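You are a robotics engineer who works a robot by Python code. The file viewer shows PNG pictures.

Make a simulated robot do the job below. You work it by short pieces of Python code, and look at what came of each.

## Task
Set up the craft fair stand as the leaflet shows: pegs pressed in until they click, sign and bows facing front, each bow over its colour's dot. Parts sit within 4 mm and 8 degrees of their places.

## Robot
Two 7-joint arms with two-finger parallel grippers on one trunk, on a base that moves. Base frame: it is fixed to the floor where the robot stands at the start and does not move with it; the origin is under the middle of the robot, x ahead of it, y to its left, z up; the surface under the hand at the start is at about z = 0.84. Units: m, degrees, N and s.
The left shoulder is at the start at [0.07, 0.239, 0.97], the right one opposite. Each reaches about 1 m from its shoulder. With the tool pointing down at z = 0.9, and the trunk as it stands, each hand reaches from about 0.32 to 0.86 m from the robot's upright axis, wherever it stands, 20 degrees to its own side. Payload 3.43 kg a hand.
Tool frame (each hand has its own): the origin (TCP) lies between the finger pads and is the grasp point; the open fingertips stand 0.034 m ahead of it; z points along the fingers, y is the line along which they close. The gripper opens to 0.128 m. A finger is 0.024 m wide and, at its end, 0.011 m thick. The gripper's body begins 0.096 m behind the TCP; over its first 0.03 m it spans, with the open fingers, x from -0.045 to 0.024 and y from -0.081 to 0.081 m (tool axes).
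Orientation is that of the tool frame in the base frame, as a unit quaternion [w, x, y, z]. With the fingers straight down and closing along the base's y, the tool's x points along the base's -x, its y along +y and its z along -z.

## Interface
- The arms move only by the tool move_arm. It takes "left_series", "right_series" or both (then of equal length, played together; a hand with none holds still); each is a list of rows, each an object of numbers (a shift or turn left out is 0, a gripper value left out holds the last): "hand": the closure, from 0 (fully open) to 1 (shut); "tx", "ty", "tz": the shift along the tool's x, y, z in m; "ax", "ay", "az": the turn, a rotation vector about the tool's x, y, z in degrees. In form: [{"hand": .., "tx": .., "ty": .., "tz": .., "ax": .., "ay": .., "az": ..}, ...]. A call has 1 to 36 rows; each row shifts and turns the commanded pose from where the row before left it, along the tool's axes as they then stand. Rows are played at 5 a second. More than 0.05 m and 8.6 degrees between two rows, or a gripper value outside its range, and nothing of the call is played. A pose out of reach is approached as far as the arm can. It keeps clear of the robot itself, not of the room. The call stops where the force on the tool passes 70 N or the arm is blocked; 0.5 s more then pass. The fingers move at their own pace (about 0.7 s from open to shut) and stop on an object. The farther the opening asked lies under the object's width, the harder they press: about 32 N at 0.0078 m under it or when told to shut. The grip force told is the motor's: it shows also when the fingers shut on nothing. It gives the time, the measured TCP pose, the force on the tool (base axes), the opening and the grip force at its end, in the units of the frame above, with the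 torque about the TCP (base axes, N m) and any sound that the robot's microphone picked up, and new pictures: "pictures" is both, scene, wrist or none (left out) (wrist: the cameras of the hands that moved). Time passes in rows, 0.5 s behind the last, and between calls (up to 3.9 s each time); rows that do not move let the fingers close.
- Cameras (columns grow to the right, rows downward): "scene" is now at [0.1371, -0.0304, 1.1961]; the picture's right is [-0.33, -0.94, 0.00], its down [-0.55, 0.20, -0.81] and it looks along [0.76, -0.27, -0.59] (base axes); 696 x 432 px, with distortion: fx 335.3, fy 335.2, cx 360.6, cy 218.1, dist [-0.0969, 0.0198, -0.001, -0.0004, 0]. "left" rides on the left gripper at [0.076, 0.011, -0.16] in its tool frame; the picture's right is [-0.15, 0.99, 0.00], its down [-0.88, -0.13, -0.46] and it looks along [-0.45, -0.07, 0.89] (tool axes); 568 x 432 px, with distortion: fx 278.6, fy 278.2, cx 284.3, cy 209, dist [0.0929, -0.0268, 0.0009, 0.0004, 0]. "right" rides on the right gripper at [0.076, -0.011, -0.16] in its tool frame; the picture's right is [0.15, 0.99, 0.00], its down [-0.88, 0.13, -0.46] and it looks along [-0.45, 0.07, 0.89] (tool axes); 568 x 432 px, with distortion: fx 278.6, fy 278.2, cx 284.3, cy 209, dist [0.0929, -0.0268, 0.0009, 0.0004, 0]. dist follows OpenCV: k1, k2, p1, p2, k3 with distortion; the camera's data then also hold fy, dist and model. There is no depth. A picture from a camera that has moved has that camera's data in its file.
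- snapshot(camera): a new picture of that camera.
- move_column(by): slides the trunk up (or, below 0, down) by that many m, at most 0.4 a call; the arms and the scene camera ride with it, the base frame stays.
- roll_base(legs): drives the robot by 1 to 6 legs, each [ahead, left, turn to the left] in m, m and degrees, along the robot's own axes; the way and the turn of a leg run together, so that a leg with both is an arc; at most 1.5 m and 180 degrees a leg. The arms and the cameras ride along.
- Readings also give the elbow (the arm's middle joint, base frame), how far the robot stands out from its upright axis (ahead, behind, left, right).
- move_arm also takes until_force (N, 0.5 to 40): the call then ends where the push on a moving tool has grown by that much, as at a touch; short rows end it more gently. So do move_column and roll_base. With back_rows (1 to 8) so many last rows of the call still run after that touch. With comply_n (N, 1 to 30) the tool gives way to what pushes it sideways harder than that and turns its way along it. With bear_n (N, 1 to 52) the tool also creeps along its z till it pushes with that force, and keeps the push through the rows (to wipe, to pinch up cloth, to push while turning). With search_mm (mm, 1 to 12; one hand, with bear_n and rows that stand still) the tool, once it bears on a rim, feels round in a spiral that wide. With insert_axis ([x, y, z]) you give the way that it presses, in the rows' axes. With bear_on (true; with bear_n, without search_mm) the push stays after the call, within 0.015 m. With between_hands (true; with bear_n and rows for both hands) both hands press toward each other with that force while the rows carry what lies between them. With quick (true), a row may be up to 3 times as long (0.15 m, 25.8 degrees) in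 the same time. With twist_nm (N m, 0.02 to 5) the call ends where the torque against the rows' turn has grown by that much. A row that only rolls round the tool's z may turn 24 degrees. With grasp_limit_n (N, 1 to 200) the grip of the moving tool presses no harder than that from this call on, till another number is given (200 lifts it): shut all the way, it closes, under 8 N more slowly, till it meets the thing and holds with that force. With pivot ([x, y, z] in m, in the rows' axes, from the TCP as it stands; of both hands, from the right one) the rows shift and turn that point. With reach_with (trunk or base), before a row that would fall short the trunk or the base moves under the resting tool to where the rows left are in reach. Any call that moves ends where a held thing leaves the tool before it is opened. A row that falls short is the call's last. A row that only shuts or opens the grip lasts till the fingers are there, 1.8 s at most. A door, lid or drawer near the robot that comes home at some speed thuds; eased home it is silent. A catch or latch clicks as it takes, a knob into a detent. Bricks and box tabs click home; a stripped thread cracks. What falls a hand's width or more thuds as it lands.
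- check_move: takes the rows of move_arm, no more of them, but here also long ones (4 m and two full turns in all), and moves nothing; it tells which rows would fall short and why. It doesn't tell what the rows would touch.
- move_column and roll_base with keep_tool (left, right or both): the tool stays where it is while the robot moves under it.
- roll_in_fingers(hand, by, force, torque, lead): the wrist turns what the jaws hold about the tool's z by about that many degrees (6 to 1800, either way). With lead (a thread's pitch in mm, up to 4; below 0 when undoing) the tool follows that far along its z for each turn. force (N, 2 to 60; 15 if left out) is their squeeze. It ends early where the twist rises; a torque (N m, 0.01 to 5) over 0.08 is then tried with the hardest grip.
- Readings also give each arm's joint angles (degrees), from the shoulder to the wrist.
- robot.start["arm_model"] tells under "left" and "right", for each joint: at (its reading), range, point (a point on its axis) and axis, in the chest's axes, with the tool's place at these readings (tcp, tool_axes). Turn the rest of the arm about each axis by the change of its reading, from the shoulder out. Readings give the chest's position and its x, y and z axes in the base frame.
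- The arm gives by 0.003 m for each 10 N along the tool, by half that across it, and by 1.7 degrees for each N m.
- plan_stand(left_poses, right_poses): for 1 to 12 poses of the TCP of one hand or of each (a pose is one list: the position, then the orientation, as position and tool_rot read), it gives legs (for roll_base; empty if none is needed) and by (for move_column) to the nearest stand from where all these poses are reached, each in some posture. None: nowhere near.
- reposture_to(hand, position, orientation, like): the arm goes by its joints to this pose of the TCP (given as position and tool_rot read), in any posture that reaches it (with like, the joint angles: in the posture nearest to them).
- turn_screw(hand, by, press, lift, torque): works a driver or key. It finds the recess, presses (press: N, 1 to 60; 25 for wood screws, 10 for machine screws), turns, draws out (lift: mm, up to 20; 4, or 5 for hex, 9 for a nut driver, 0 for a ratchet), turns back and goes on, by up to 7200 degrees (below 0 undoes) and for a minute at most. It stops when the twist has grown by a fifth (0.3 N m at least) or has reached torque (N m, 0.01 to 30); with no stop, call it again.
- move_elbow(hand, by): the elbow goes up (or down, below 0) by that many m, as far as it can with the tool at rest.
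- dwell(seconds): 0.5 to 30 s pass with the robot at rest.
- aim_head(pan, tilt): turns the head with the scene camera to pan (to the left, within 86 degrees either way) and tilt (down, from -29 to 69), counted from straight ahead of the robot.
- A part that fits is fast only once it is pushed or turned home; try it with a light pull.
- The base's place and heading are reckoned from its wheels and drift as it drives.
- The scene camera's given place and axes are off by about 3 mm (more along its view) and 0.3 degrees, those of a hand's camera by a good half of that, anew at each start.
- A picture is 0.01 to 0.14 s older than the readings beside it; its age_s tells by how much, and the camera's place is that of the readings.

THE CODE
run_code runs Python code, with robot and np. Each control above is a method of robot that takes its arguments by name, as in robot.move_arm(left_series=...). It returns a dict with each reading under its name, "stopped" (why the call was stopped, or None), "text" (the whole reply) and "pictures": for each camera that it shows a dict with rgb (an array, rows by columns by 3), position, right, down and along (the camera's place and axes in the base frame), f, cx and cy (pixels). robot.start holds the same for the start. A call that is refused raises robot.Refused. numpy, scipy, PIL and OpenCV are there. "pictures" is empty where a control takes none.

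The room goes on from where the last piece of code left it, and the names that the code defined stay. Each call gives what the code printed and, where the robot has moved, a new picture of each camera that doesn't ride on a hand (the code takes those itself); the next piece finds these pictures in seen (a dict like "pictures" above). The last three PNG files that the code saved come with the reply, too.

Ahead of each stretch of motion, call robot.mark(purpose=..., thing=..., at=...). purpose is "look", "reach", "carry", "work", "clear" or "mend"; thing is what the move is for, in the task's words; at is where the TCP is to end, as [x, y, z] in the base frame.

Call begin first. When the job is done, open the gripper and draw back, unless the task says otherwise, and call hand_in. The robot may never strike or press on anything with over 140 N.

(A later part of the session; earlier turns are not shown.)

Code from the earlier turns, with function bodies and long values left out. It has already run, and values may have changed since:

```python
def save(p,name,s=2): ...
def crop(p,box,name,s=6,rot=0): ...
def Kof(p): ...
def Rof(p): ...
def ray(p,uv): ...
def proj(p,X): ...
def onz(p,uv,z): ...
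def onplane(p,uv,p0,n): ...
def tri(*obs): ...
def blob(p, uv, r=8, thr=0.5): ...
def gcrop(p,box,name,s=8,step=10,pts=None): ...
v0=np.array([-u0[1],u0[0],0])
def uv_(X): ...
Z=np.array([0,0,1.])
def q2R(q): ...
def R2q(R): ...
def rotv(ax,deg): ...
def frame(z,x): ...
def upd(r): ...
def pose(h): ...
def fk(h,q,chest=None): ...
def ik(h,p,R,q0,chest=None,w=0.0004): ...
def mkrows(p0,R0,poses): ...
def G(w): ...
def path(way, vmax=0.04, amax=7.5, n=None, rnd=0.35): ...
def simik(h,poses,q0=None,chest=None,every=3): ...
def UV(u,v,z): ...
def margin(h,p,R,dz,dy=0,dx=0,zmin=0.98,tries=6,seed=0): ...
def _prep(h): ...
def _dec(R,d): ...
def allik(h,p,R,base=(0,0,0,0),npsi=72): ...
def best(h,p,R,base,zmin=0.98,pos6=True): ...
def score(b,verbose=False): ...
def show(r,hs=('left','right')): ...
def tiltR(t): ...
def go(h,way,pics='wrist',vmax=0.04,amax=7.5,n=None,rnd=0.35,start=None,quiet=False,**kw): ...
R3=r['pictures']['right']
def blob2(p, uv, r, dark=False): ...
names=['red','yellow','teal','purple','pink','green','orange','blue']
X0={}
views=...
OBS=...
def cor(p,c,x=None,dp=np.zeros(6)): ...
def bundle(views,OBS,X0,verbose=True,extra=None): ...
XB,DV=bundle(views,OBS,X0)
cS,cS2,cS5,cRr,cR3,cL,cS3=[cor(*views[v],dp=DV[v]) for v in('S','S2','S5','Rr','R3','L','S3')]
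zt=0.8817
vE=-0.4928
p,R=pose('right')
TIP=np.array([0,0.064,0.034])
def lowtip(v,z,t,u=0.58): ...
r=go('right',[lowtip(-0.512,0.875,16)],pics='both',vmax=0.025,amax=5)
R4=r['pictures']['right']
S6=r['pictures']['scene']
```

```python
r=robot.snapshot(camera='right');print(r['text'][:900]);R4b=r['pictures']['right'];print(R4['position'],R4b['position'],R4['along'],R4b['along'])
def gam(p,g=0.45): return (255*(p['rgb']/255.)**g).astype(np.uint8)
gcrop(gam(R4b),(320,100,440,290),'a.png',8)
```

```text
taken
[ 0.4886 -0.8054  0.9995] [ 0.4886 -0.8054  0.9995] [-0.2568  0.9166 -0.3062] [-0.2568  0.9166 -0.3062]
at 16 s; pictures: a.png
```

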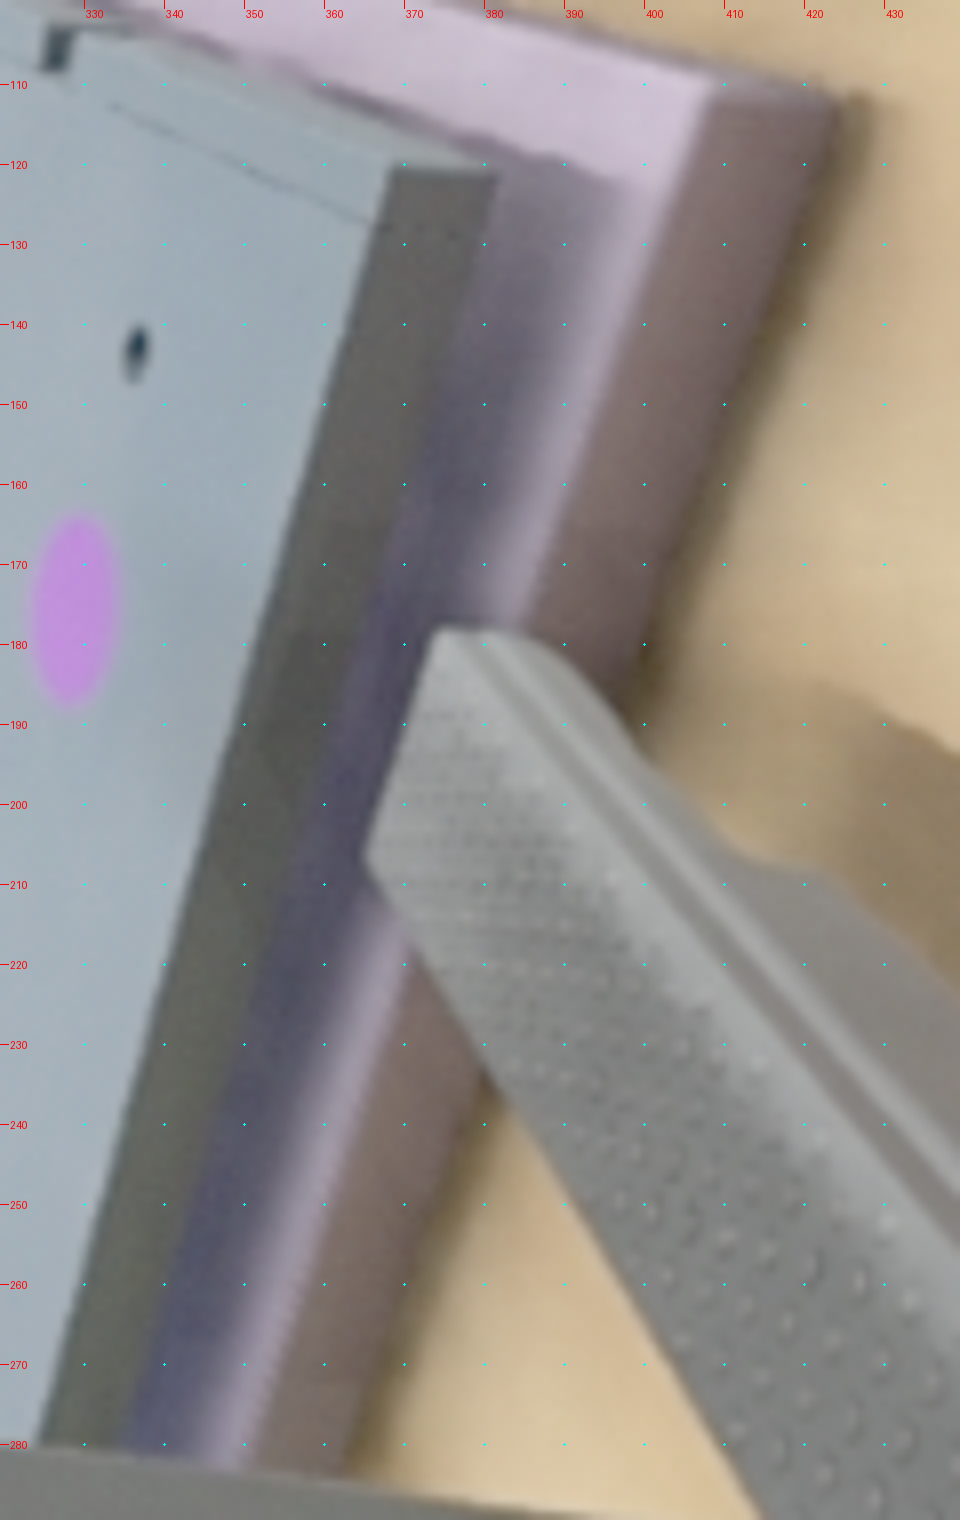

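```python
views['R4']=(R4b,'right')
c4=cor(R4b,'right')
for k in names:
    uv=proj(c4,XB['d'+k])[0];sc=c4['f']/((XB['d'+k]-c4['position'])@c4['along'])
    c=blob2(R4b,uv,sc*0.0135);print(k,uv,c)
    if c is not None and np.linalg.norm(c-uv)<3: OBS.append(('R4','d'+k,c,0.35))
for k,ob in {'pTR':[('R3',(344.7,89)),('R4',(368.5,120.5))],'pTRb':[('R3',(350.7,89.5)),('R4',(381.8,121.2))],'mFR':[('R3',(366.5,80.5)),('R4',(408.7,111))],'mFRb':[('R3',(373.5,81.7)),('R4',(425,113))]}.items():
    X0[k]=tri(*[(cor(*views[v]),a) for v,a in ob])[0];OBS+=[(v,k,np.array(a),0.5) for v,a in ob]
XB,DV=bundle(views,OBS,X0)
for k in['pTR','pTRb','mFR','mFRb','dpurple','dblue','dred','cyellow']: print(k,uv_(XB[k]))
c4=cor(R4b,'right',dp=DV['R4']);p,R=pose('right')
print('tip nominal',uv_(p+R@TIP))
for a in[(374.3,178),(365,206.3)]:
    X=onplane(c4,a,p+R@TIP,R[:,2]);print('tip on z plane',R.T@(X-p),uv_(X))
for a in[(195,152.7),(194.7,184)]:
    X=onplane(c4,a,p+R@TIP,R[:,2]);print('tip on z plane',R.T@(X-p),uv_(X))
print([uv_(onplane(c4,a,XB['pTR'],v0)) for a in[(363,182),(335,280),(324.3,280),(351.5,182)]],[uv_(onplane(c4,a,XB['mFR'],v0)) for a in[(386,175),(350,281)]])
```

```text
red [272.5628 122.8688] [268.3259 122.2311]
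yellow [285.3046 134.885 ] [285.7962 135.1531]
teal [302.63   151.1995] [303.2032 151.7537]
purple [327.9581 175.0246] [328.8096 175.8113]
pink [266.0112 176.4863] [263.2643 176.5517]
green [276.4375 194.7121] [277.0445 195.1189]
orange [290.2581 218.9671] [290.8852 219.5177]
blue [309.7545 252.9679] [310.4694 254.0009]
scene [-0.   3.   0.7] [-0.03  0.18  0.13] +- [0.8 1.3 0.7] [0.1  0.07 0.05]
left [ 1.  -0.7  1.8] [ 0.01 -0.04  0.07] +- [1.2 1.3 1.2] [0.15 0.13 0.13]
right [-0.1 -0.5 -0.3] [-0.31  0.06  0.04] +- [0.8 0.7 1. ] [0.09 0.09 0.09]
S 31 rms 0.24 max 0.6 hred [-0.  -0.  -0.1] [ 0.01 -0.    0.01]
S2 22 rms 0.3 max 0.8 cgreen [-0.   0.2  0.1] [-0.02  0.   -0.01]
S5 24 rms 0.29 max 0.6 hpurple [ 0.  -0.1  0. ] [0.01 0.01 0.  ]
Rr 22 rms 0.22 max 0.7 hgreen [-0.   0.  -0.1] [ 0.   -0.01  0.  ]
R3 20 rms 0.29 max 0.9 mFR [0.1 0.2 0.1] [-0.01  0.    0.01]
L 12 rms 0.19 max 0.4 cpink [ 0. -0.  0.] [ 0. -0.  0.]
S3 7 rms 0.21 max 0.5 cpink [ 0.  0. -0.] [-0.  0.  0.]
R4 11 rms 1.72 max 7.9 dpink [-0.1 -0.2  0. ] [ 0.    0.01 -0.  ]
pTR [ 0.6272 -0.4932  0.8796]
pTRb [ 0.6273 -0.4922  0.8679]
mFR [ 0.637  -0.4992  0.8541]
mFRb [ 0.6367 -0.4987  0.8397]
dpurple [ 0.5696 -0.4565  0.8804]
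dblue [ 0.4791 -0.4562  0.8804]
dred [ 0.5694 -0.24    0.8811]
cyellow [ 0.5959 -0.0806  0.8608]
tip nominal [ 0.5776 -0.511   0.8754]
tip on z plane [0.013  0.0661 0.034 ] [ 0.5906 -0.5115  0.8733]
tip on z plane [-0.0106  0.066   0.034 ] [ 0.567  -0.5116  0.8735]
tip on z plane [ 0.0128 -0.0639  0.034 ] [ 0.5907 -0.4763  0.9985]
tip on z plane [-0.0112 -0.0642  0.034 ] [ 0.5668 -0.4762  0.9988]
[array([ 0.5796, -0.4932,  0.8686]), array([ 0.4747, -0.4932,  0.8674]), array([ 0.4759, -0.4932,  0.8792]), array([ 0.5793, -0.4932,  0.8791])] [array([ 0.5886, -0.4992,  0.8542]), array([ 0.4778, -0.4992,  0.8548])]
at 16 s; pictures: none, as the robot has not moved
```

```python
print('step',[R.T@(onplane(c4,a,p+R@np.array([0.013,0,0]),R[:,0])-p) for a in[(374.3,178),(385,179),(400,196),(412,207),(422,209)]])
robot.mark(purpose='reach',thing='panel',at=lowtip(-0.457,0.8662,2)[0].tolist())
r=go('right',[lowtip(-0.504,0.8664,10),lowtip(-0.485,0.8662,5.5),lowtip(-0.470,0.8662,3),lowtip(-0.457,0.8662,2)],pics='both',vmax=0.007,amax=2,until_force=6)
R5=r['pictures']['right'];S7=r['pictures']['scene']
p,R=pose('right');print(uv_(p+R@TIP))
c5=cor(R5,'right');save(R5,'a.png',2);gcrop(gam(R5),(290,100,460,290),'b.png',6,pts=proj(c5,[XB[k] for k in['pTR','pTRb','mFR','dpurple','dblue','hpurple']]))
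```

```text
step [array([0.013 , 0.0661, 0.034 ]), array([0.013 , 0.0744, 0.035 ]), array([0.013 , 0.0743, 0.0049]), array([ 0.013 ,  0.0757, -0.0102]), array([ 0.013 ,  0.0812, -0.0112])]
t 18.2 stopped stopped in row 7 (right hand): the force on the tool changed by as much as was asked; the commanded pose now lies on the row's line, as far along as the tool got chest [0.0038, -0.0021, 1.1182]
right [0.4512, -0.6374, 0.9354] [-0.644, 0.757, -0.085, 0.071] F [0.1, -1.6, -0.2] M [-0.12, -0.03, -0.03] w 0.1282 0.0 q [-63.5, 105.6, 10.7, 51.8, 20.2, 108.1, -40.2] el [0.1912, -0.6489, 1.1446]
  >> right joints allow a turn about the tool's z of: [220.0, -130.0]
  >> stopped in row 7 (right hand): the force on the tool changed by as much as was asked; the commanded pose now lies on the row's line, as far along as the tool got
  rows 11 err mm [ -6.1 -32.3   4.1] deg [-7.03  1.71  0.09] stopped stopped in row 7 (right hand): the force on the tool changed by as much as was asked; the commanded pose now lies on the row's line, as far along as the tool got
[ 0.581  -0.4983  0.8668]
at 18 s; pictures: scene, a.png, b.png
```

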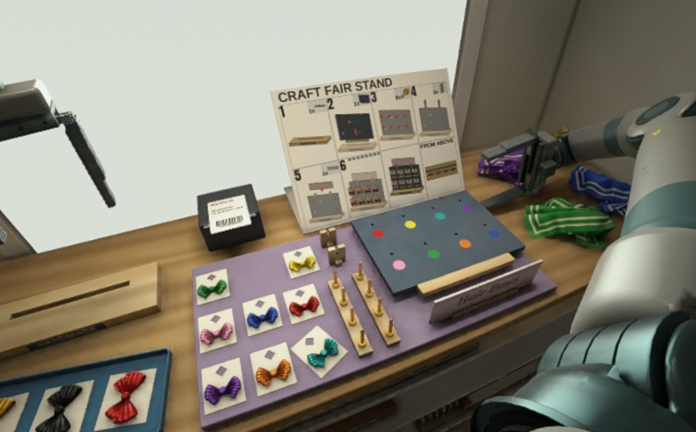

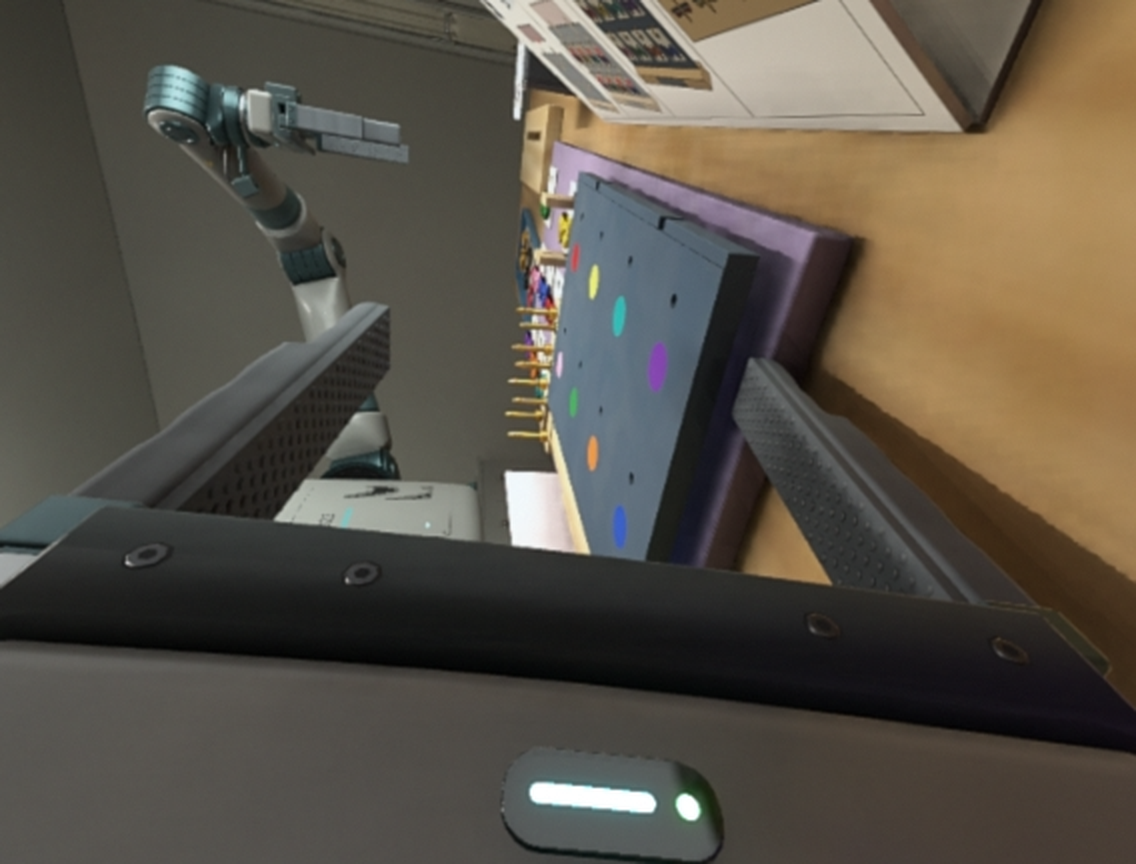

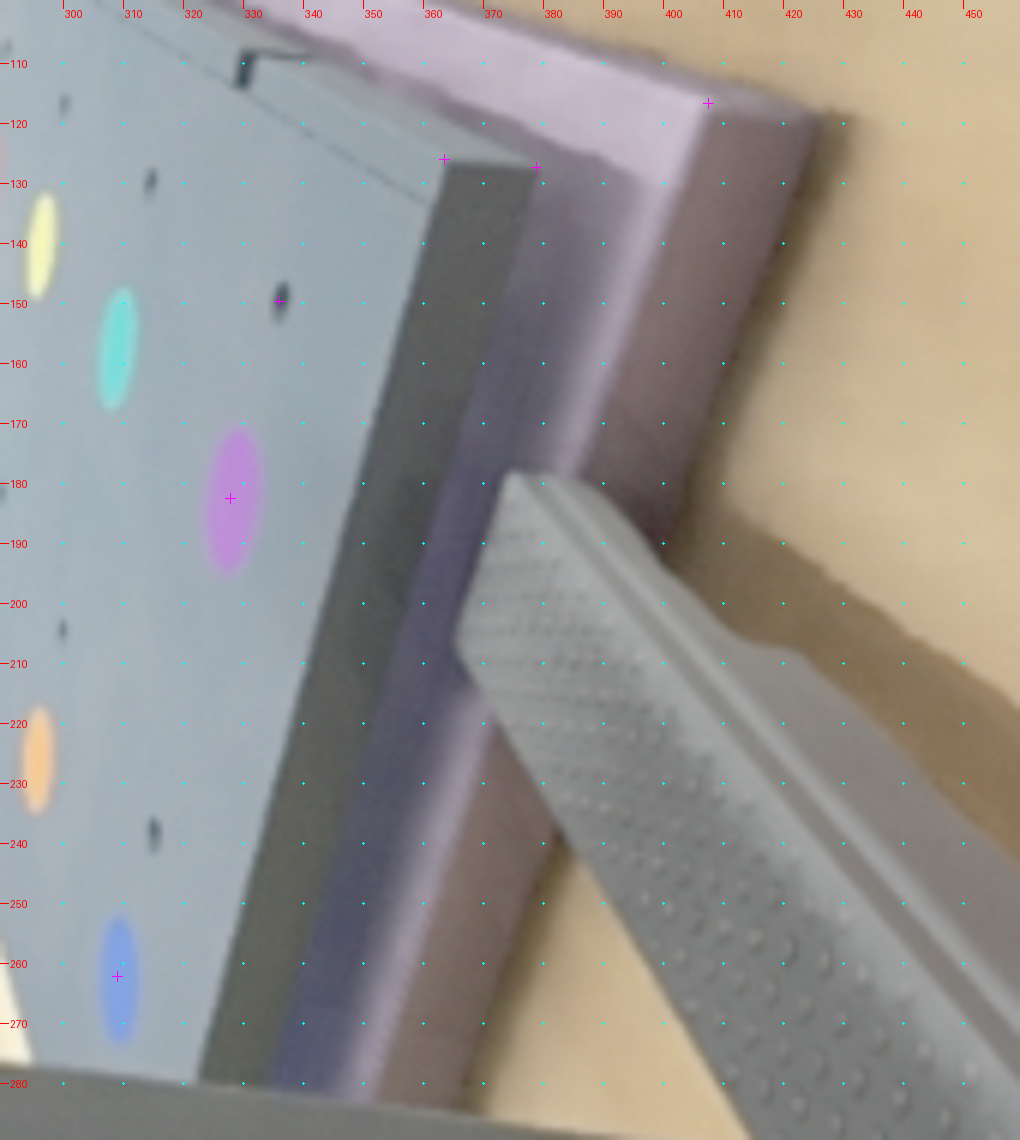

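```python
robot.mark(purpose='reach',thing='panel',at=lowtip(-0.457,0.8682,1.5)[0].tolist())
r=go('right',[lowtip(-0.4995,0.8690,8.5),lowtip(-0.492,0.8686,6),lowtip(-0.475,0.8683,3),lowtip(-0.457,0.8682,1.5)],pics='both',vmax=0.005,amax=1.5,rnd=0.2,until_force=6)
R5=r['pictures']['right'];S7=r['pictures']['scene']
p,R=pose('right');print(uv_(p+R@TIP))
c5=cor(R5,'right');gcrop(gam(R5),(290,100,460,290),'b.png',6,pts=proj(c5,[XB[k] for k in['pTR','pTRb','mFR','dpurple','dblue','hpurple']]))
```

```text
t 19.6 stopped stopped in row 4 (right hand): the force on the tool changed by as much as was asked; the commanded pose now lies on the row's line, as far along as the tool got chest [0.0043, -0.0023, 1.1185]
right [0.4471, -0.6395, 0.9355] [-0.654, 0.749, -0.083, 0.074] F [-1.4, -1.8, 0.5] M [-0.11, 0.07, 0.03] w 0.1281 0.0 q [-64.6, 106.7, 8.0, 51.1, 23.9, 110.1, -42.2] el [0.2018, -0.648, 1.1437]
  >> right joints allow a turn about the tool's z of: [220.0, -130.0]
  >> stopped in row 4 (right hand): the force on the tool changed by as much as was asked; the commanded pose now lies on the row's line, as far along as the tool got
  rows 10 err mm [-10.1 -33.8   2.4] deg [-6.11  1.25  0.03] stopped stopped in row 4 (right hand): the force on the tool changed by as much as was asked; the commanded pose now lies on the row's line, as far along as the tool got
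[ 0.5778 -0.4995  0.8675]
at 20 s; pictures: scene, b.png
```

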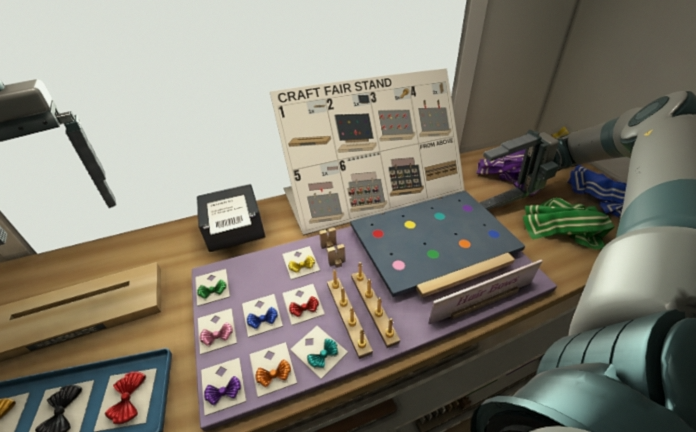

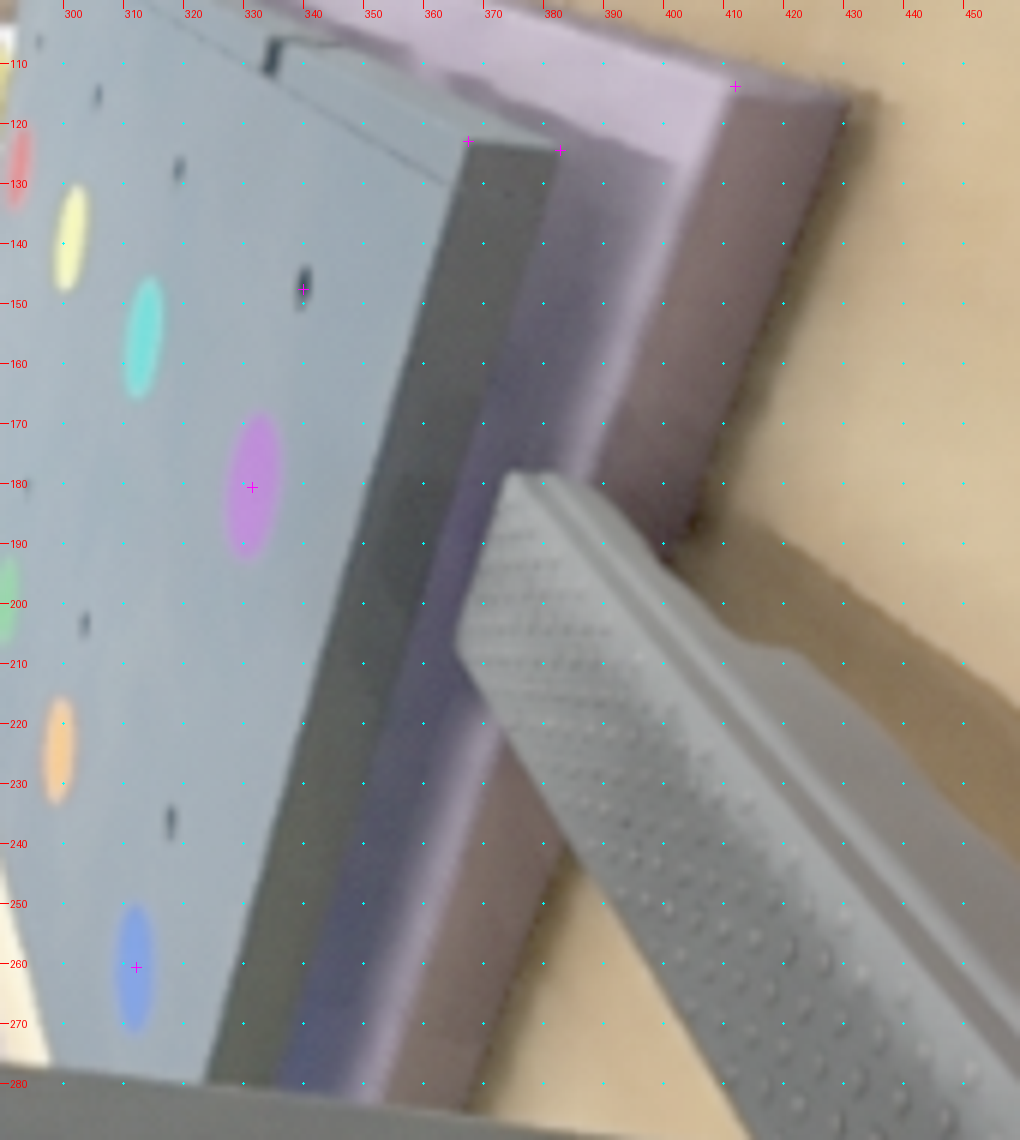

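```python
print(robot.check_move(right_series=mkrows(*pose('right'),[lowtip(-0.496,0.871,3),lowtip(-0.48,0.868,0),lowtip(-0.457,0.868,0)]))['text'])
robot.mark(purpose='reach',thing='panel',at=lowtip(-0.4965,0.868,3)[0].tolist())
r=go('right',[lowtip(-0.501,0.8725,6,0.579),lowtip(-0.4965,0.8725,3,0.579)],pics='none',vmax=0.004,amax=1.5,rnd=0.2)
p,R=pose('right');print(uv_(p+R@TIP))
r=go('right',[(p-0.007*Z,R)],pics='wrist',n=10,until_force=2)
p,R=pose('right');print(uv_(p+R@TIP))
R5=r['pictures']['right']
c5=cor(R5,'right');gcrop(gam(R5),(290,100,460,290),'b.png',6,pts=proj(c5,[XB[k] for k in['pTR','pTRb','mFR','dpurple','dblue','hpurple']]))
```

```text
right hand would fall short: row 1, 2 (row 1: joint 1, 6 at its end (1 is at the shoulder); short by 0.003 m and 5.0 degrees; another posture of the arm reaches the last pose; with reach_with the robot looks for a place from which the rows are in reach)
t 21.5 stopped None chest [0.0043, -0.0024, 1.1222]
right [0.4492, -0.6421, 0.9413] [-0.664, 0.739, -0.084, 0.083] F [-0.4, -0.5, 0.4] M [-0.01, 0.02, 0.02] w 0.1282 0.0 q [-66.3, 110.9, -1.7, 50.0, 33.9, 114.0, -47.6] el [0.2207, -0.6404, 1.1525]
  >> right joints allow a turn about the tool's z of: [220.0, -120.0]
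  rows 5 err mm [1.4 0.2 3.1] deg [-3.11  0.07 -0.76] stopped None
[ 0.5814 -0.4996  0.8741]
t 22.7 stopped None chest [0.0044, -0.0021, 1.122]
right [0.4488, -0.6405, 0.9396] [-0.663, 0.739, -0.083, 0.083] F [-0.2, -0.1, 0.0] M [-0.01, -0.04, -0.02] w 0.1282 0.1 q [-66.0, 112.7, -6.5, 50.8, 37.2, 114.9, -50.0] el [0.2323, -0.6362, 1.1606]
  >> right hand out of reach, approached as far as the arm can: row 4 (row 4: joint 1, 6 at its end (1 is at the shoulder); short by 0.003 m and 0.0 degrees)
  >> right joints allow a turn about the tool's z of: [220.0, -130.0]
  rows 10 err mm [-0.4  1.6  5.3] deg [-0.09 -0.07  0.08] stopped None
[ 0.5807 -0.4982  0.8723]
at 23 s; pictures: scene, b.png
```

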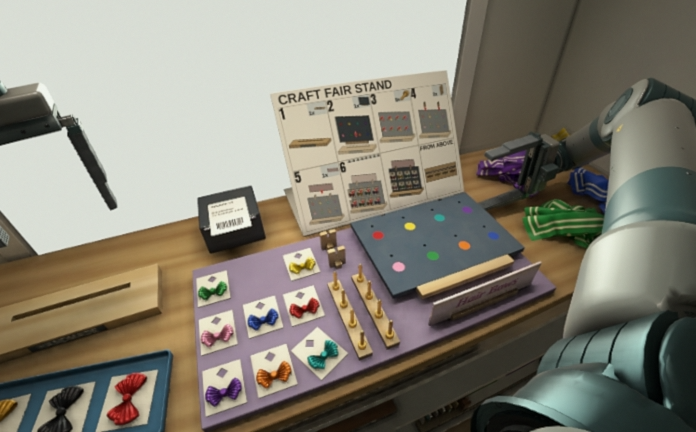

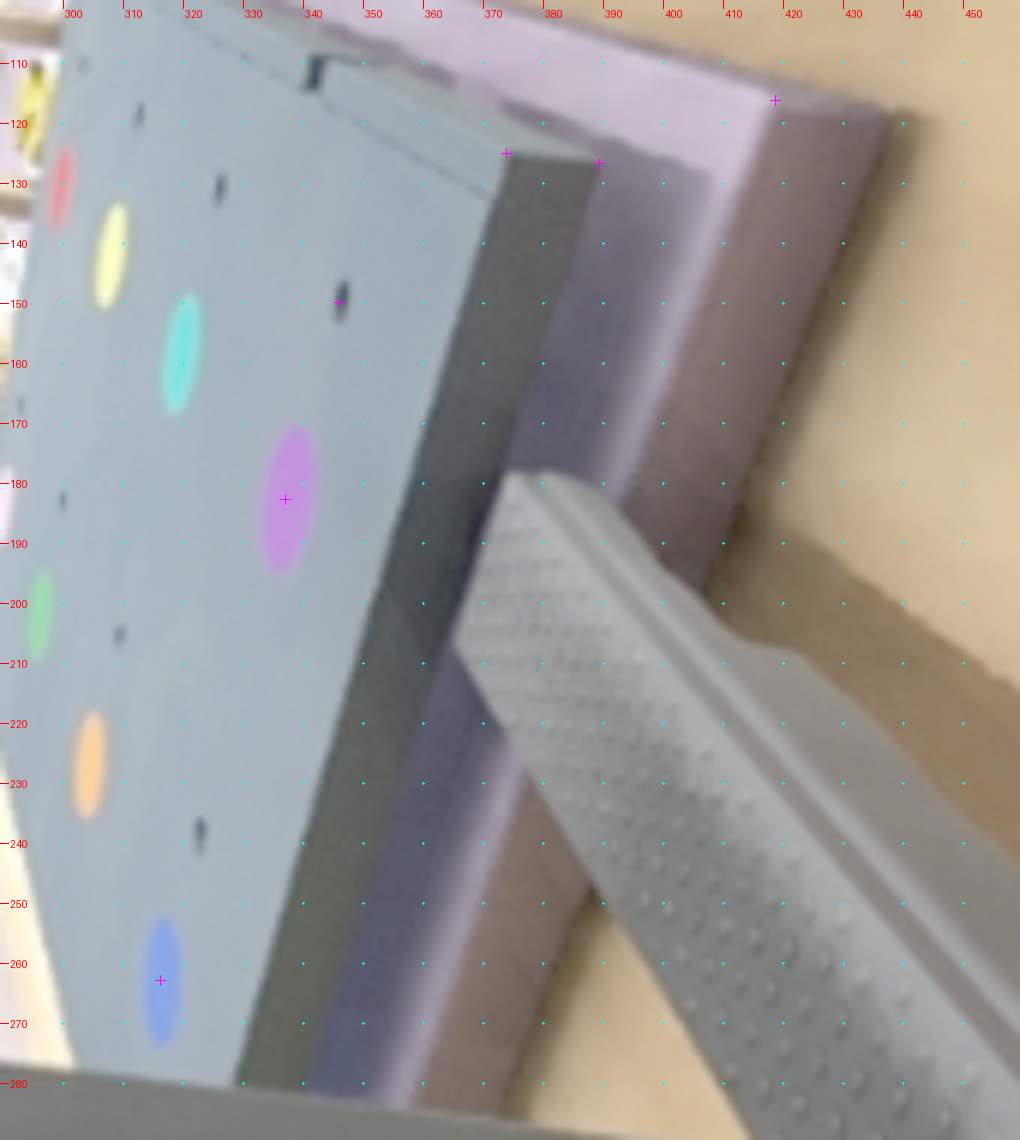

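```python
p,R=pose('right')
for nm,(pp,RR) in {'now':(p,R),'in':lowtip(-0.457,0.868,0)[:2]}.items():
  for dz in(0.15,0.05):
    Q,el,mg=allik('right',pp,RR,(0,0,0,dz),npsi=120)
    print(nm,dz)
    for i in np.where((mg>-3)&(Q[:,5]>0))[0]: print('  ',np.round(Q[i]),np.round(el[i],3),round(mg[i]))
```

```text
[-45. 116. -21.  55.  38. 116. -42.] [ 0.214 -0.63   1.123] -1
   [-44. 114. -19.  55.  36. 115. -41.] [ 0.208 -0.633  1.12 ] 0
   [-43. 113. -17.  55.  34. 114. -40.] [ 0.202 -0.636  1.117] 1
   [-42. 112. -15.  55.  32. 114. -38.] [ 0.196 -0.639  1.114] 1
   [-42. 111. -13.  55.  30. 113. -37.] [ 0.19  -0.641  1.11 ] 2
   [-41. 110. -11.  55.  28. 112. -35.] [ 0.184 -0.644  1.105] 3
   [-40. 108.  -9.  55.  26. 111. -34.] [ 0.179 -0.646  1.101] 4
   [-40. 107.  -6.  55.  24. 111. -32.] [ 0.173 -0.649  1.096] 4
   [-39. 106.  -4.  55.  22. 110. -31.] [ 0.168 -0.651  1.091] 5
   [-39. 105.  -1.  55.  20. 110. -29.] [ 0.163 -0.653  1.086] 5
   [-39. 104.   1.  55.  18. 109. -28.] [ 0.159 -0.655  1.08 ] 6
   [-39. 102.   4.  55.  15. 109. -26.] [ 0.154 -0.656  1.074] 6
   [-40. 101.   8.  55.  13. 108. -25.] [ 0.15  -0.658  1.068] 7
   [-41. 100.  11.  55.  11. 108. -23.] [ 0.147 -0.659  1.061] 7
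   [-43.  99.  16.  55.   9. 108. -21.] [ 0.143 -0.66   1.055] 7
   [-46.  98.  21.  55.   7. 108. -20.] [ 0.14  -0.661  1.048] 7
   [-50.  97.  28.  55.   5. 107. -18.] [ 0.137 -0.662  1.041] 8
   [-56.  96.  37.  55.   3. 107. -17.] [ 0.135 -0.663  1.034] 8
   [-65.  95.  49.  55.   1. 107. -15.] [ 0.132 -0.663  1.027] 1
   [ 32.  84. -31.  55. -12. 108.  -5.] [ 0.126 -0.663  0.982] 7
   [ 27.  83. -24.  55. -14. 108.  -4.] [ 0.126 -0.662  0.975] 7
   [ 24.  82. -18.  55. -16. 109.  -2.] [ 0.127 -0.661  0.968] 6
   [ 21.  80. -13.  55. -18. 109.  -1.] [ 0.128 -0.66   0.96 ] 6
   [ 20.  79.  -9.  55. -20. 110.   1.] [ 0.129 -0.658  0.953] 5
   [ 19.  78.  -6.  55. -22. 110.   2.] [ 0.131 -0.657  0.946] 5
   [ 19.  77.  -2.  55. -24. 111.   4.] [ 0.133 -0.655  0.939] 4
   [ 19.  76.   0.  55. -26. 112.   5.] [ 0.135 -0.654  0.932] 3
   [ 19.  74.   3.  55. -28. 112.   7.] [ 0.137 -0.652  0.925] 3
   [ 19.  73.   5.  55. -30. 113.   8.] [ 0.14  -0.65   0.918] 2
   [ 20.  72.   8.  55. -32. 114.  10.] [ 0.144 -0.647  0.912] 1
   [ 20.  71.  10.  55. -34. 115.  11.] [ 0.147 -0.645  0.906] 0
   [ 21.  70.  12.  55. -36. 116.  12.] [ 0.151 -0.643  0.9  ] -1
   [ 22.  68.  14.  55. -38. 116.  14.] [ 0.155 -0.64   0.894] -1
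   [ 23.  67.  16.  55. -40. 117.  15.] [ 0.159 -0.637  0.888] -2
   [ 124.   84. -143.   55.    3.  107.  -17.] [ 0.135 -0.663  1.034] 4
   [ 115.   85. -131.   55.    1.  107.  -15.] [ 0.132 -0.663  1.027] 8
   [ 101.   86. -115.   55.   -1.  107.  -13.] [ 0.13  -0.664  1.02 ] 8
   [ 84.  86. -94.  55.  -3. 107. -12.] [ 0.129 -0.664  1.012] 8
   [ 65.  86. -73.  55.  -6. 107. -10.] [ 0.128 -0.664  1.005] 8
   [ 50.  86. -55.  55.  -8. 108.  -9.] [ 0.127 -0.664  0.997] 7
   [ 39.  85. -41.  55. -10. 108.  -7.] [ 0.126 -0.663  0.99 ] 7
in 0.15
   [ 18.  75. -25.  54. -12. 106. -14.] [ 0.136 -0.649  1.013] 9
   [ 16.  74. -20.  54. -14. 106. -12.] [ 0.135 -0.647  1.006] 9
   [ 15.  73. -16.  54. -16. 107. -11.] [ 0.134 -0.645  0.999] 8
   [ 14.  72. -13.  54. -18. 107.  -9.] [ 0.134 -0.643  0.992] 8
   [ 13.  71.  -9.  54. -20. 108.  -8.] [ 0.134 -0.641  0.985] 7
   [ 13.  69.  -6.  54. -23. 108.  -6.] [ 0.135 -0.638  0.978] 7
   [ 12.  68.  -3.  54. -25. 109.  -5.] [ 0.136 -0.636  0.971] 6
   [ 12.  67.  -0.  54. -27. 110.  -3.] [ 0.137 -0.633  0.964] 5
   [ 12.  66.   2.  54. -29. 110.  -2.] [ 0.139 -0.63   0.957] 5
   [ 12.  65.   5.  54. -31. 111.  -0.] [ 0.141 -0.627  0.951] 4
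   [ 13.  63.   7.  54. -33. 112.   1.] [ 0.143 -0.623  0.944] 3
   [ 13.  62.  10.  54. -35. 113.   2.] [ 0.146 -0.62   0.938] 2
   [ 14.  61.  12.  54. -37. 114.   4.] [ 0.149 -0.616  0.932] 1
   [ 14.  60.  14.  54. -39. 115.   5.] [ 0.152 -0.613  0.927] 0
   [ 15.  59.  17.  54. -41. 116.   6.] [ 0.155 -0.609  0.921] -1
   [ 15.  57.  19.  54. -43. 117.   8.] [ 0.159 -0.605  0.916] -2
   [ 16.  56.  21.  54. -45. 118.   9.] [ 0.163 -0.602  0.911] -3
   [  98.   77. -145.   54.   21.  108.  -37.] [ 0.185 -0.652  1.111] 2
   [  94.   78. -139.   54.   18.  107.  -36.] [ 0.18  -0.653  1.105] 8
   [  90.   79. -132.   54.   16.  107.  -34.] [ 0.175 -0.654  1.1  ] 8
   [  85.   80. -124.   54.   14.  106.  -33.] [ 0.17  -0.655  1.094] 9
   [  79.   80. -115.   54.   12.  106.  -31.] [ 0.166 -0.656  1.088] 9
   [  72.   81. -105.   54.   10.  106.  -29.] [ 0.162 -0.656  1.082] 9
   [ 64.  81. -95.  54.   8. 106. -28.] [ 0.158 -0.657  1.076] 9
   [ 56.  81. -85.  54.   5. 105. -26.] [ 0.154 -0.657  1.069] 10
   [ 49.  81. -75.  54.   3. 105. -25.] [ 0.15  -0.656  1.063] 10
   [ 42.  80. -65.  54.   1. 105. -23.] [ 0.147 -0.656  1.056] 10
   [ 36.  80. -56.  54.  -1. 105. -22.] [ 0.145 -0.655  1.049] 10
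   [ 31.  79. -48.  54.  -3. 105. -20.] [ 0.142 -0.655  1.042] 10
   [ 26.  78. -41.  54.  -5. 105. -18.] [ 0.14  -0.653  1.035] 10
   [ 23.  77. -35.  54.  -8. 106. -17.] [ 0.138 -0.652  1.028] 9
   [ 20.  76. -30.  54. -10. 106. -15.] [ 0.137 -0.651  1.02 ] 9
in 0.05
   [-49. 119. -23.  62.  44. 117. -47.] [ 0.235 -0.62   1.128] -2
   [-48. 117. -21.  62.  43. 116. -46.] [ 0.228 -0.624  1.126] -1
   [-46. 116. -19.  62.  41. 115. -44.] [ 0.22  -0.628  1.123] 0
   [-46. 115. -17.  62.  39. 114. -43.] [ 0.213 -0.631  1.12 ] 1
   [-45. 114. -15.  62.  37. 113. -41.] [ 0.206 -0.635  1.116] 2
   [-44. 112. -14.  62.  35. 112. -40.] [ 0.199 -0.638  1.112] 3
   [-43. 111. -12.  62.  33. 111. -38.] [ 0.193 -0.641  1.107] 4
   [-42. 110. -10.  62.  31. 110. -37.] [ 0.186 -0.644  1.103] 5
   [-42. 108.  -8.  62.  29. 109. -35.] [ 0.18  -0.647  1.097] 6
   [-41. 107.  -5.  62.  27. 108. -34.] [ 0.174 -0.649  1.092] 7
   [-41. 106.  -3.  62.  25. 107. -32.] [ 0.168 -0.652  1.086] 8
   [-41. 104.  -0.  62.  23. 107. -30.] [ 0.162 -0.654  1.08 ] 8
   [-41. 103.   2.  62.  21. 106. -29.] [ 0.157 -0.656  1.073] 9
   [-41. 101.   5.  62.  19. 105. -27.] [ 0.152 -0.658  1.067] 10
   [-42. 100.   9.  62.  17. 105. -25.] [ 0.147 -0.659  1.06 ] 10
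   [-44.  99.  13.  62.  15. 104. -24.] [ 0.143 -0.661  1.052] 11
   [-46.  97.  19.  62.  13. 104. -22.] [ 0.138 -0.662  1.045] 11
   [-50.  96.  25.  62.  11. 104. -20.] [ 0.135 -0.663  1.037] 11
   [-57.  95.  35.  62.   9. 103. -19.] [ 0.131 -0.664  1.029] 9
   [-69.  94.  49.  62.   7. 103. -17.] [ 0.128 -0.664  1.021] -3
   [ 18.  83. -22.  62.  -5. 103.  -6.] [ 0.118 -0.662  0.971] 12
   [ 14.  82. -16.  62.  -7. 103.  -5.] [ 0.117 -0.661  0.962] 12
   [ 12.  81. -11.  62. -10. 103.  -3.] [ 0.117 -0.66   0.954] 12
   [ 11.  79.  -7.  62. -12. 104.  -1.] [ 0.118 -0.659  0.945] 11
   [ 11.  78.  -4.  62. -14. 104.   1.] [ 0.119 -0.657  0.937] 11
   [ 10.  77.  -1.  62. -16. 105.   2.] [ 0.12  -0.655  0.928] 10
   [ 10.  75.   2.  62. -18. 105.   4.] [ 0.121 -0.653  0.92 ] 10
   [ 11.  74.   4.  62. -20. 106.   6.] [ 0.123 -0.651  0.912] 9
   [ 11.  72.   6.  62. -22. 106.   7.] [ 0.126 -0.648  0.904] 9
   [ 12.  71.   9.  62. -24. 107.   9.] [ 0.128 -0.645  0.896] 8
   [ 12.  70.  11.  62. -26. 108.  11.] [ 0.131 -0.643  0.889] 7
   [ 13.  68.  13.  62. -28. 108.  12.] [ 0.135 -0.64   0.882] 7
   [ 14.  67.  14.  62. -30. 109.  14.] [ 0.139 -0.636  0.874] 6
   [ 15.  66.  16.  62. -32. 110.  15.] [ 0.143 -0.633  0.868] 5
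   [ 16.  65.  18.  62. -34. 111.  17.] [ 0.147 -0.63   0.861] 4
   [ 17.  63.  20.  62. -35. 112.  18.] [ 0.152 -0.626  0.855] 3
   [ 18.  62.  22.  62. -37. 113.  20.] [ 0.157 -0.622  0.849] 2
   [ 19.  61.  23.  62. -39. 114.  21.] [ 0.162 -0.619  0.843] 1
   [ 20.  59.  25.  62. -41. 115.  23.] [ 0.168 -0.615  0.838] 0
   [ 21.  58.  27.  62. -43. 116.  24.] [ 0.174 -0.611  0.833] -1
   [ 22.  57.  28.  62. -45. 117.  25.] [ 0.18  -0.607  0.829] -2
   [ 123.   85. -145.   62.    9.  103.  -19.] [ 0.131 -0.664  1.029] 2
   [ 111.   86. -131.   62.    7.  103.  -17.] [ 0.128 -0.664  1.021] 12
   [  93.   87. -110.   62.    5.  103.  -15.] [ 0.125 -0.664  1.013] 12
   [ 69.  87. -83.  62.   3. 103. -13.] [ 0.123 -0.664  1.005] 12
   [ 47.  86. -59.  62.   1. 103. -12.] [ 0.121 -0.664  0.996] 12
   [ 32.  86. -42.  62.  -1. 103. -10.] [ 0.12  -0.664  0.988] 12
   [ 23.  84. -30.  62.  -3. 103.  -8.] [ 0.118 -0.663  0.979] 12
at 23 s; pictures: none, as the robot has not moved
```

```python
robot.mark(purpose='mend',thing='panel',at=pose('right')[0].tolist())
r=upd(robot.move_column(by=-0.10,keep_tool='both'));show(r)
p,R=pose('right');print(uv_(p+R@TIP))
print(robot.check_move(right_series=mkrows(*pose('right'),[lowtip(-0.496,0.871,2),lowtip(-0.496,0.866,2),lowtip(-0.48,0.868,0),lowtip(-0.457,0.868,0)]))['text'])
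```

```text
t 24.8 stopped None chest [0.0036, -0.0018, 1.0197]
left [0.6351, 0.1036, 1.085] [-0.001, 0.0, 1.0, 0.0] F [0.7, -0.6, 0.0] M [-0.03, 0.0, 0.0] w 0.1279 0.1 q [113.9, 20.2, -81.7, 74.5, -71.7, 111.1, -120.6] el [0.4448, 0.3559, 1.1916]
right [0.4479, -0.6388, 0.9394] [-0.663, 0.739, -0.083, 0.083] F [0.5, 0.5, 0.2] M [0.01, -0.01, 0.02] w 0.1282 0.1 q [-40.9, 114.9, -21.7, 56.9, 35.6, 114.6, -41.9] el [0.2014, -0.6309, 1.1313]
[ 0.5795 -0.4967  0.8721]
every row is in reach
at 25 s; pictures: scene
```

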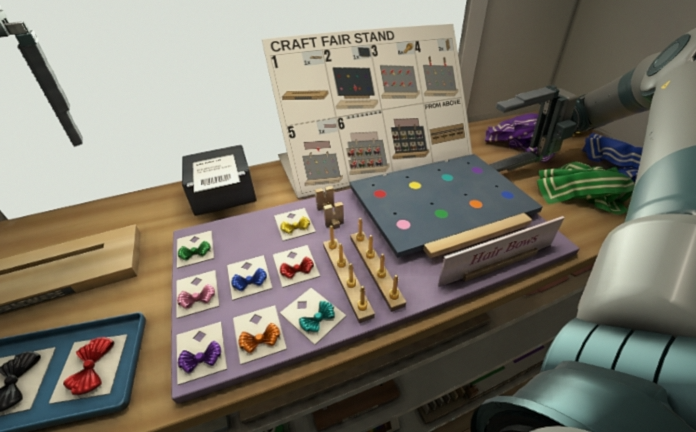

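```python
r=upd(robot.move_elbow(hand='right',by=-0.06));show(r,('right',))
p,R=pose('right');print(uv_(p+R@TIP))
robot.mark(purpose='reach',thing='panel',at=lowtip(-0.4965,0.868,1.5)[0].tolist())
r=go('right',[lowtip(-0.4965,0.8715,1.5,0.579),lowtip(-0.4965,0.865,1.5,0.579)],pics='wrist',vmax=0.001,amax=1.2,rnd=0.1,until_force=2.5)
p,R=pose('right');print(uv_(p+R@TIP),np.degrees(np.arcsin(-R[2,2])))
R5=r['pictures']['right']
c5=cor(R5,'right');gcrop(gam(R5),(290,100,460,290),'b.png',6,pts=proj(c5,[XB[k] for k in['pTR','pTRb','mFR','dpurple','dblue','hpurple']]))
```

```text
t 26.1 stopped None chest [0.0032, -0.0023, 1.022]
right [0.4479, -0.6395, 0.9379] [-0.663, 0.739, -0.083, 0.082] F [0.2, -0.1, 0.9] M [-0.02, -0.01, -0.03] w 0.1282 0.0 q [-34.0, 101.1, 2.2, 56.6, 13.1, 107.4, -24.8] el [0.1425, -0.6591, 1.0736]
[ 0.5795 -0.4974  0.8706]
t 28.9 stopped stopped in row 12 (right hand): the force on the tool changed by as much as was asked; the commanded pose now lies on the row's line, as far along as the tool got chest [0.0034, -0.0021, 1.022]
right [0.4469, -0.6451, 0.9335] [-0.694, 0.711, -0.082, 0.078] F [0.9, -0.1, 0.0] M [-0.02, -0.03, -0.03] w 0.1281 0.1 q [-45.5, 102.2, 7.4, 53.3, 20.2, 112.1, -27.0] el [0.1594, -0.6554, 1.0642]
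  >> right joints allow a turn about the tool's z of: [200.0, -150.0]
  >> stopped in row 12 (right hand): the force on the tool changed by as much as was asked; the commanded pose now lies on the row's line, as far along as the tool got
  rows 13 err mm [-0.6 -1.2  3.6] deg [ 0.13  0.14 -0.2 ] stopped stopped in row 12 (right hand): the force on the tool changed by as much as was asked; the commanded pose now lies on the row's line, as far along as the tool got
[ 0.5786 -0.4976  0.8687] 1.4053690919686614
at 29 s; pictures: scene, b.png
```

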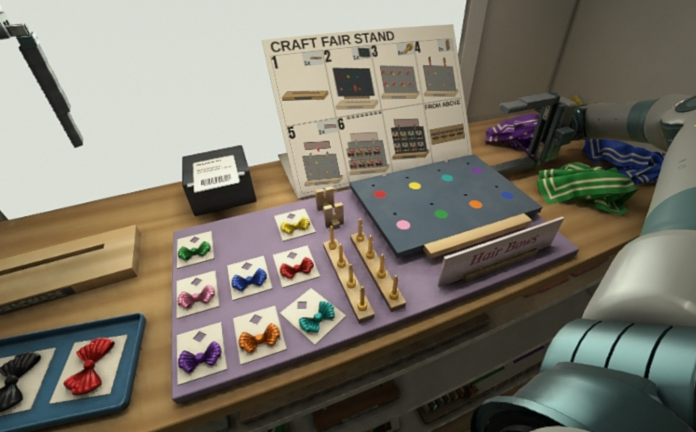

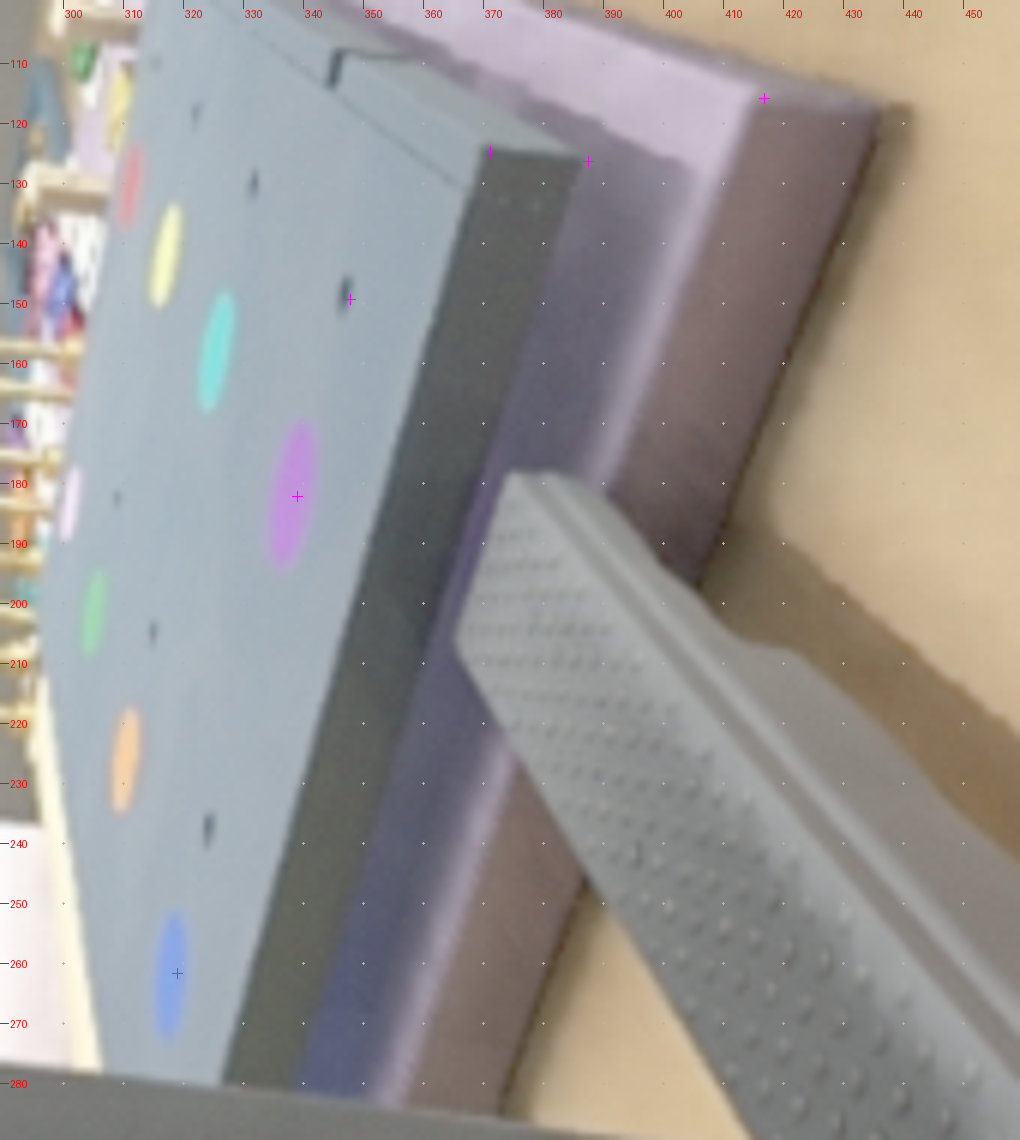

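```python
robot.mark(purpose='reach',thing='panel',at=lowtip(-0.458,0.8687,0.5,0.5786)[0].tolist())
r=go('right',[lowtip(-0.485,0.8688,0.9,0.5786),lowtip(-0.458,0.8688,0.4,0.5786)],pics='both',vmax=0.005,until_force=5)
p,R=pose('right');print(uv_(p+R@TIP),np.degrees(np.arcsin(-R[2,2])))
R5=r['pictures']['right']
c5=cor(R5,'right');gcrop(gam(R5),(290,80,460,290),'b.png',6,pts=proj(c5,[XB[k] for k in['pTR','pTRb','mFR','dpurple','dblue','hpurple']]))
```

```text
t 30.0 stopped stopped in row 3 (right hand): the force on the tool changed by as much as was asked; the commanded pose now lies on the row's line, as far along as the tool got chest [0.0033, -0.002, 1.022]
right [0.4469, -0.6422, 0.9344] [-0.695, 0.71, -0.081, 0.077] F [1.0, 0.1, 0.9] M [0.06, 0.0, 0.01] w 0.1281 0.1 q [-45.2, 102.1, 7.4, 53.8, 20.0, 111.7, -26.9] el [0.1582, -0.6574, 1.0648]
  >> right joints allow a turn about the tool's z of: [200.0, -150.0]
  >> stopped in row 3 (right hand): the force on the tool changed by as much as was asked; the commanded pose now lies on the row's line, as far along as the tool got
  rows 10 err mm [ -8.4 -34.7   1.4] deg [-0.78  0.37 -0.03] stopped stopped in row 3 (right hand): the force on the tool changed by as much as was asked; the commanded pose now lies on the row's line, as far along as the tool got
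[ 0.5779 -0.4946  0.8697] 1.2442963081299572
at 30 s; pictures: scene, b.png
```

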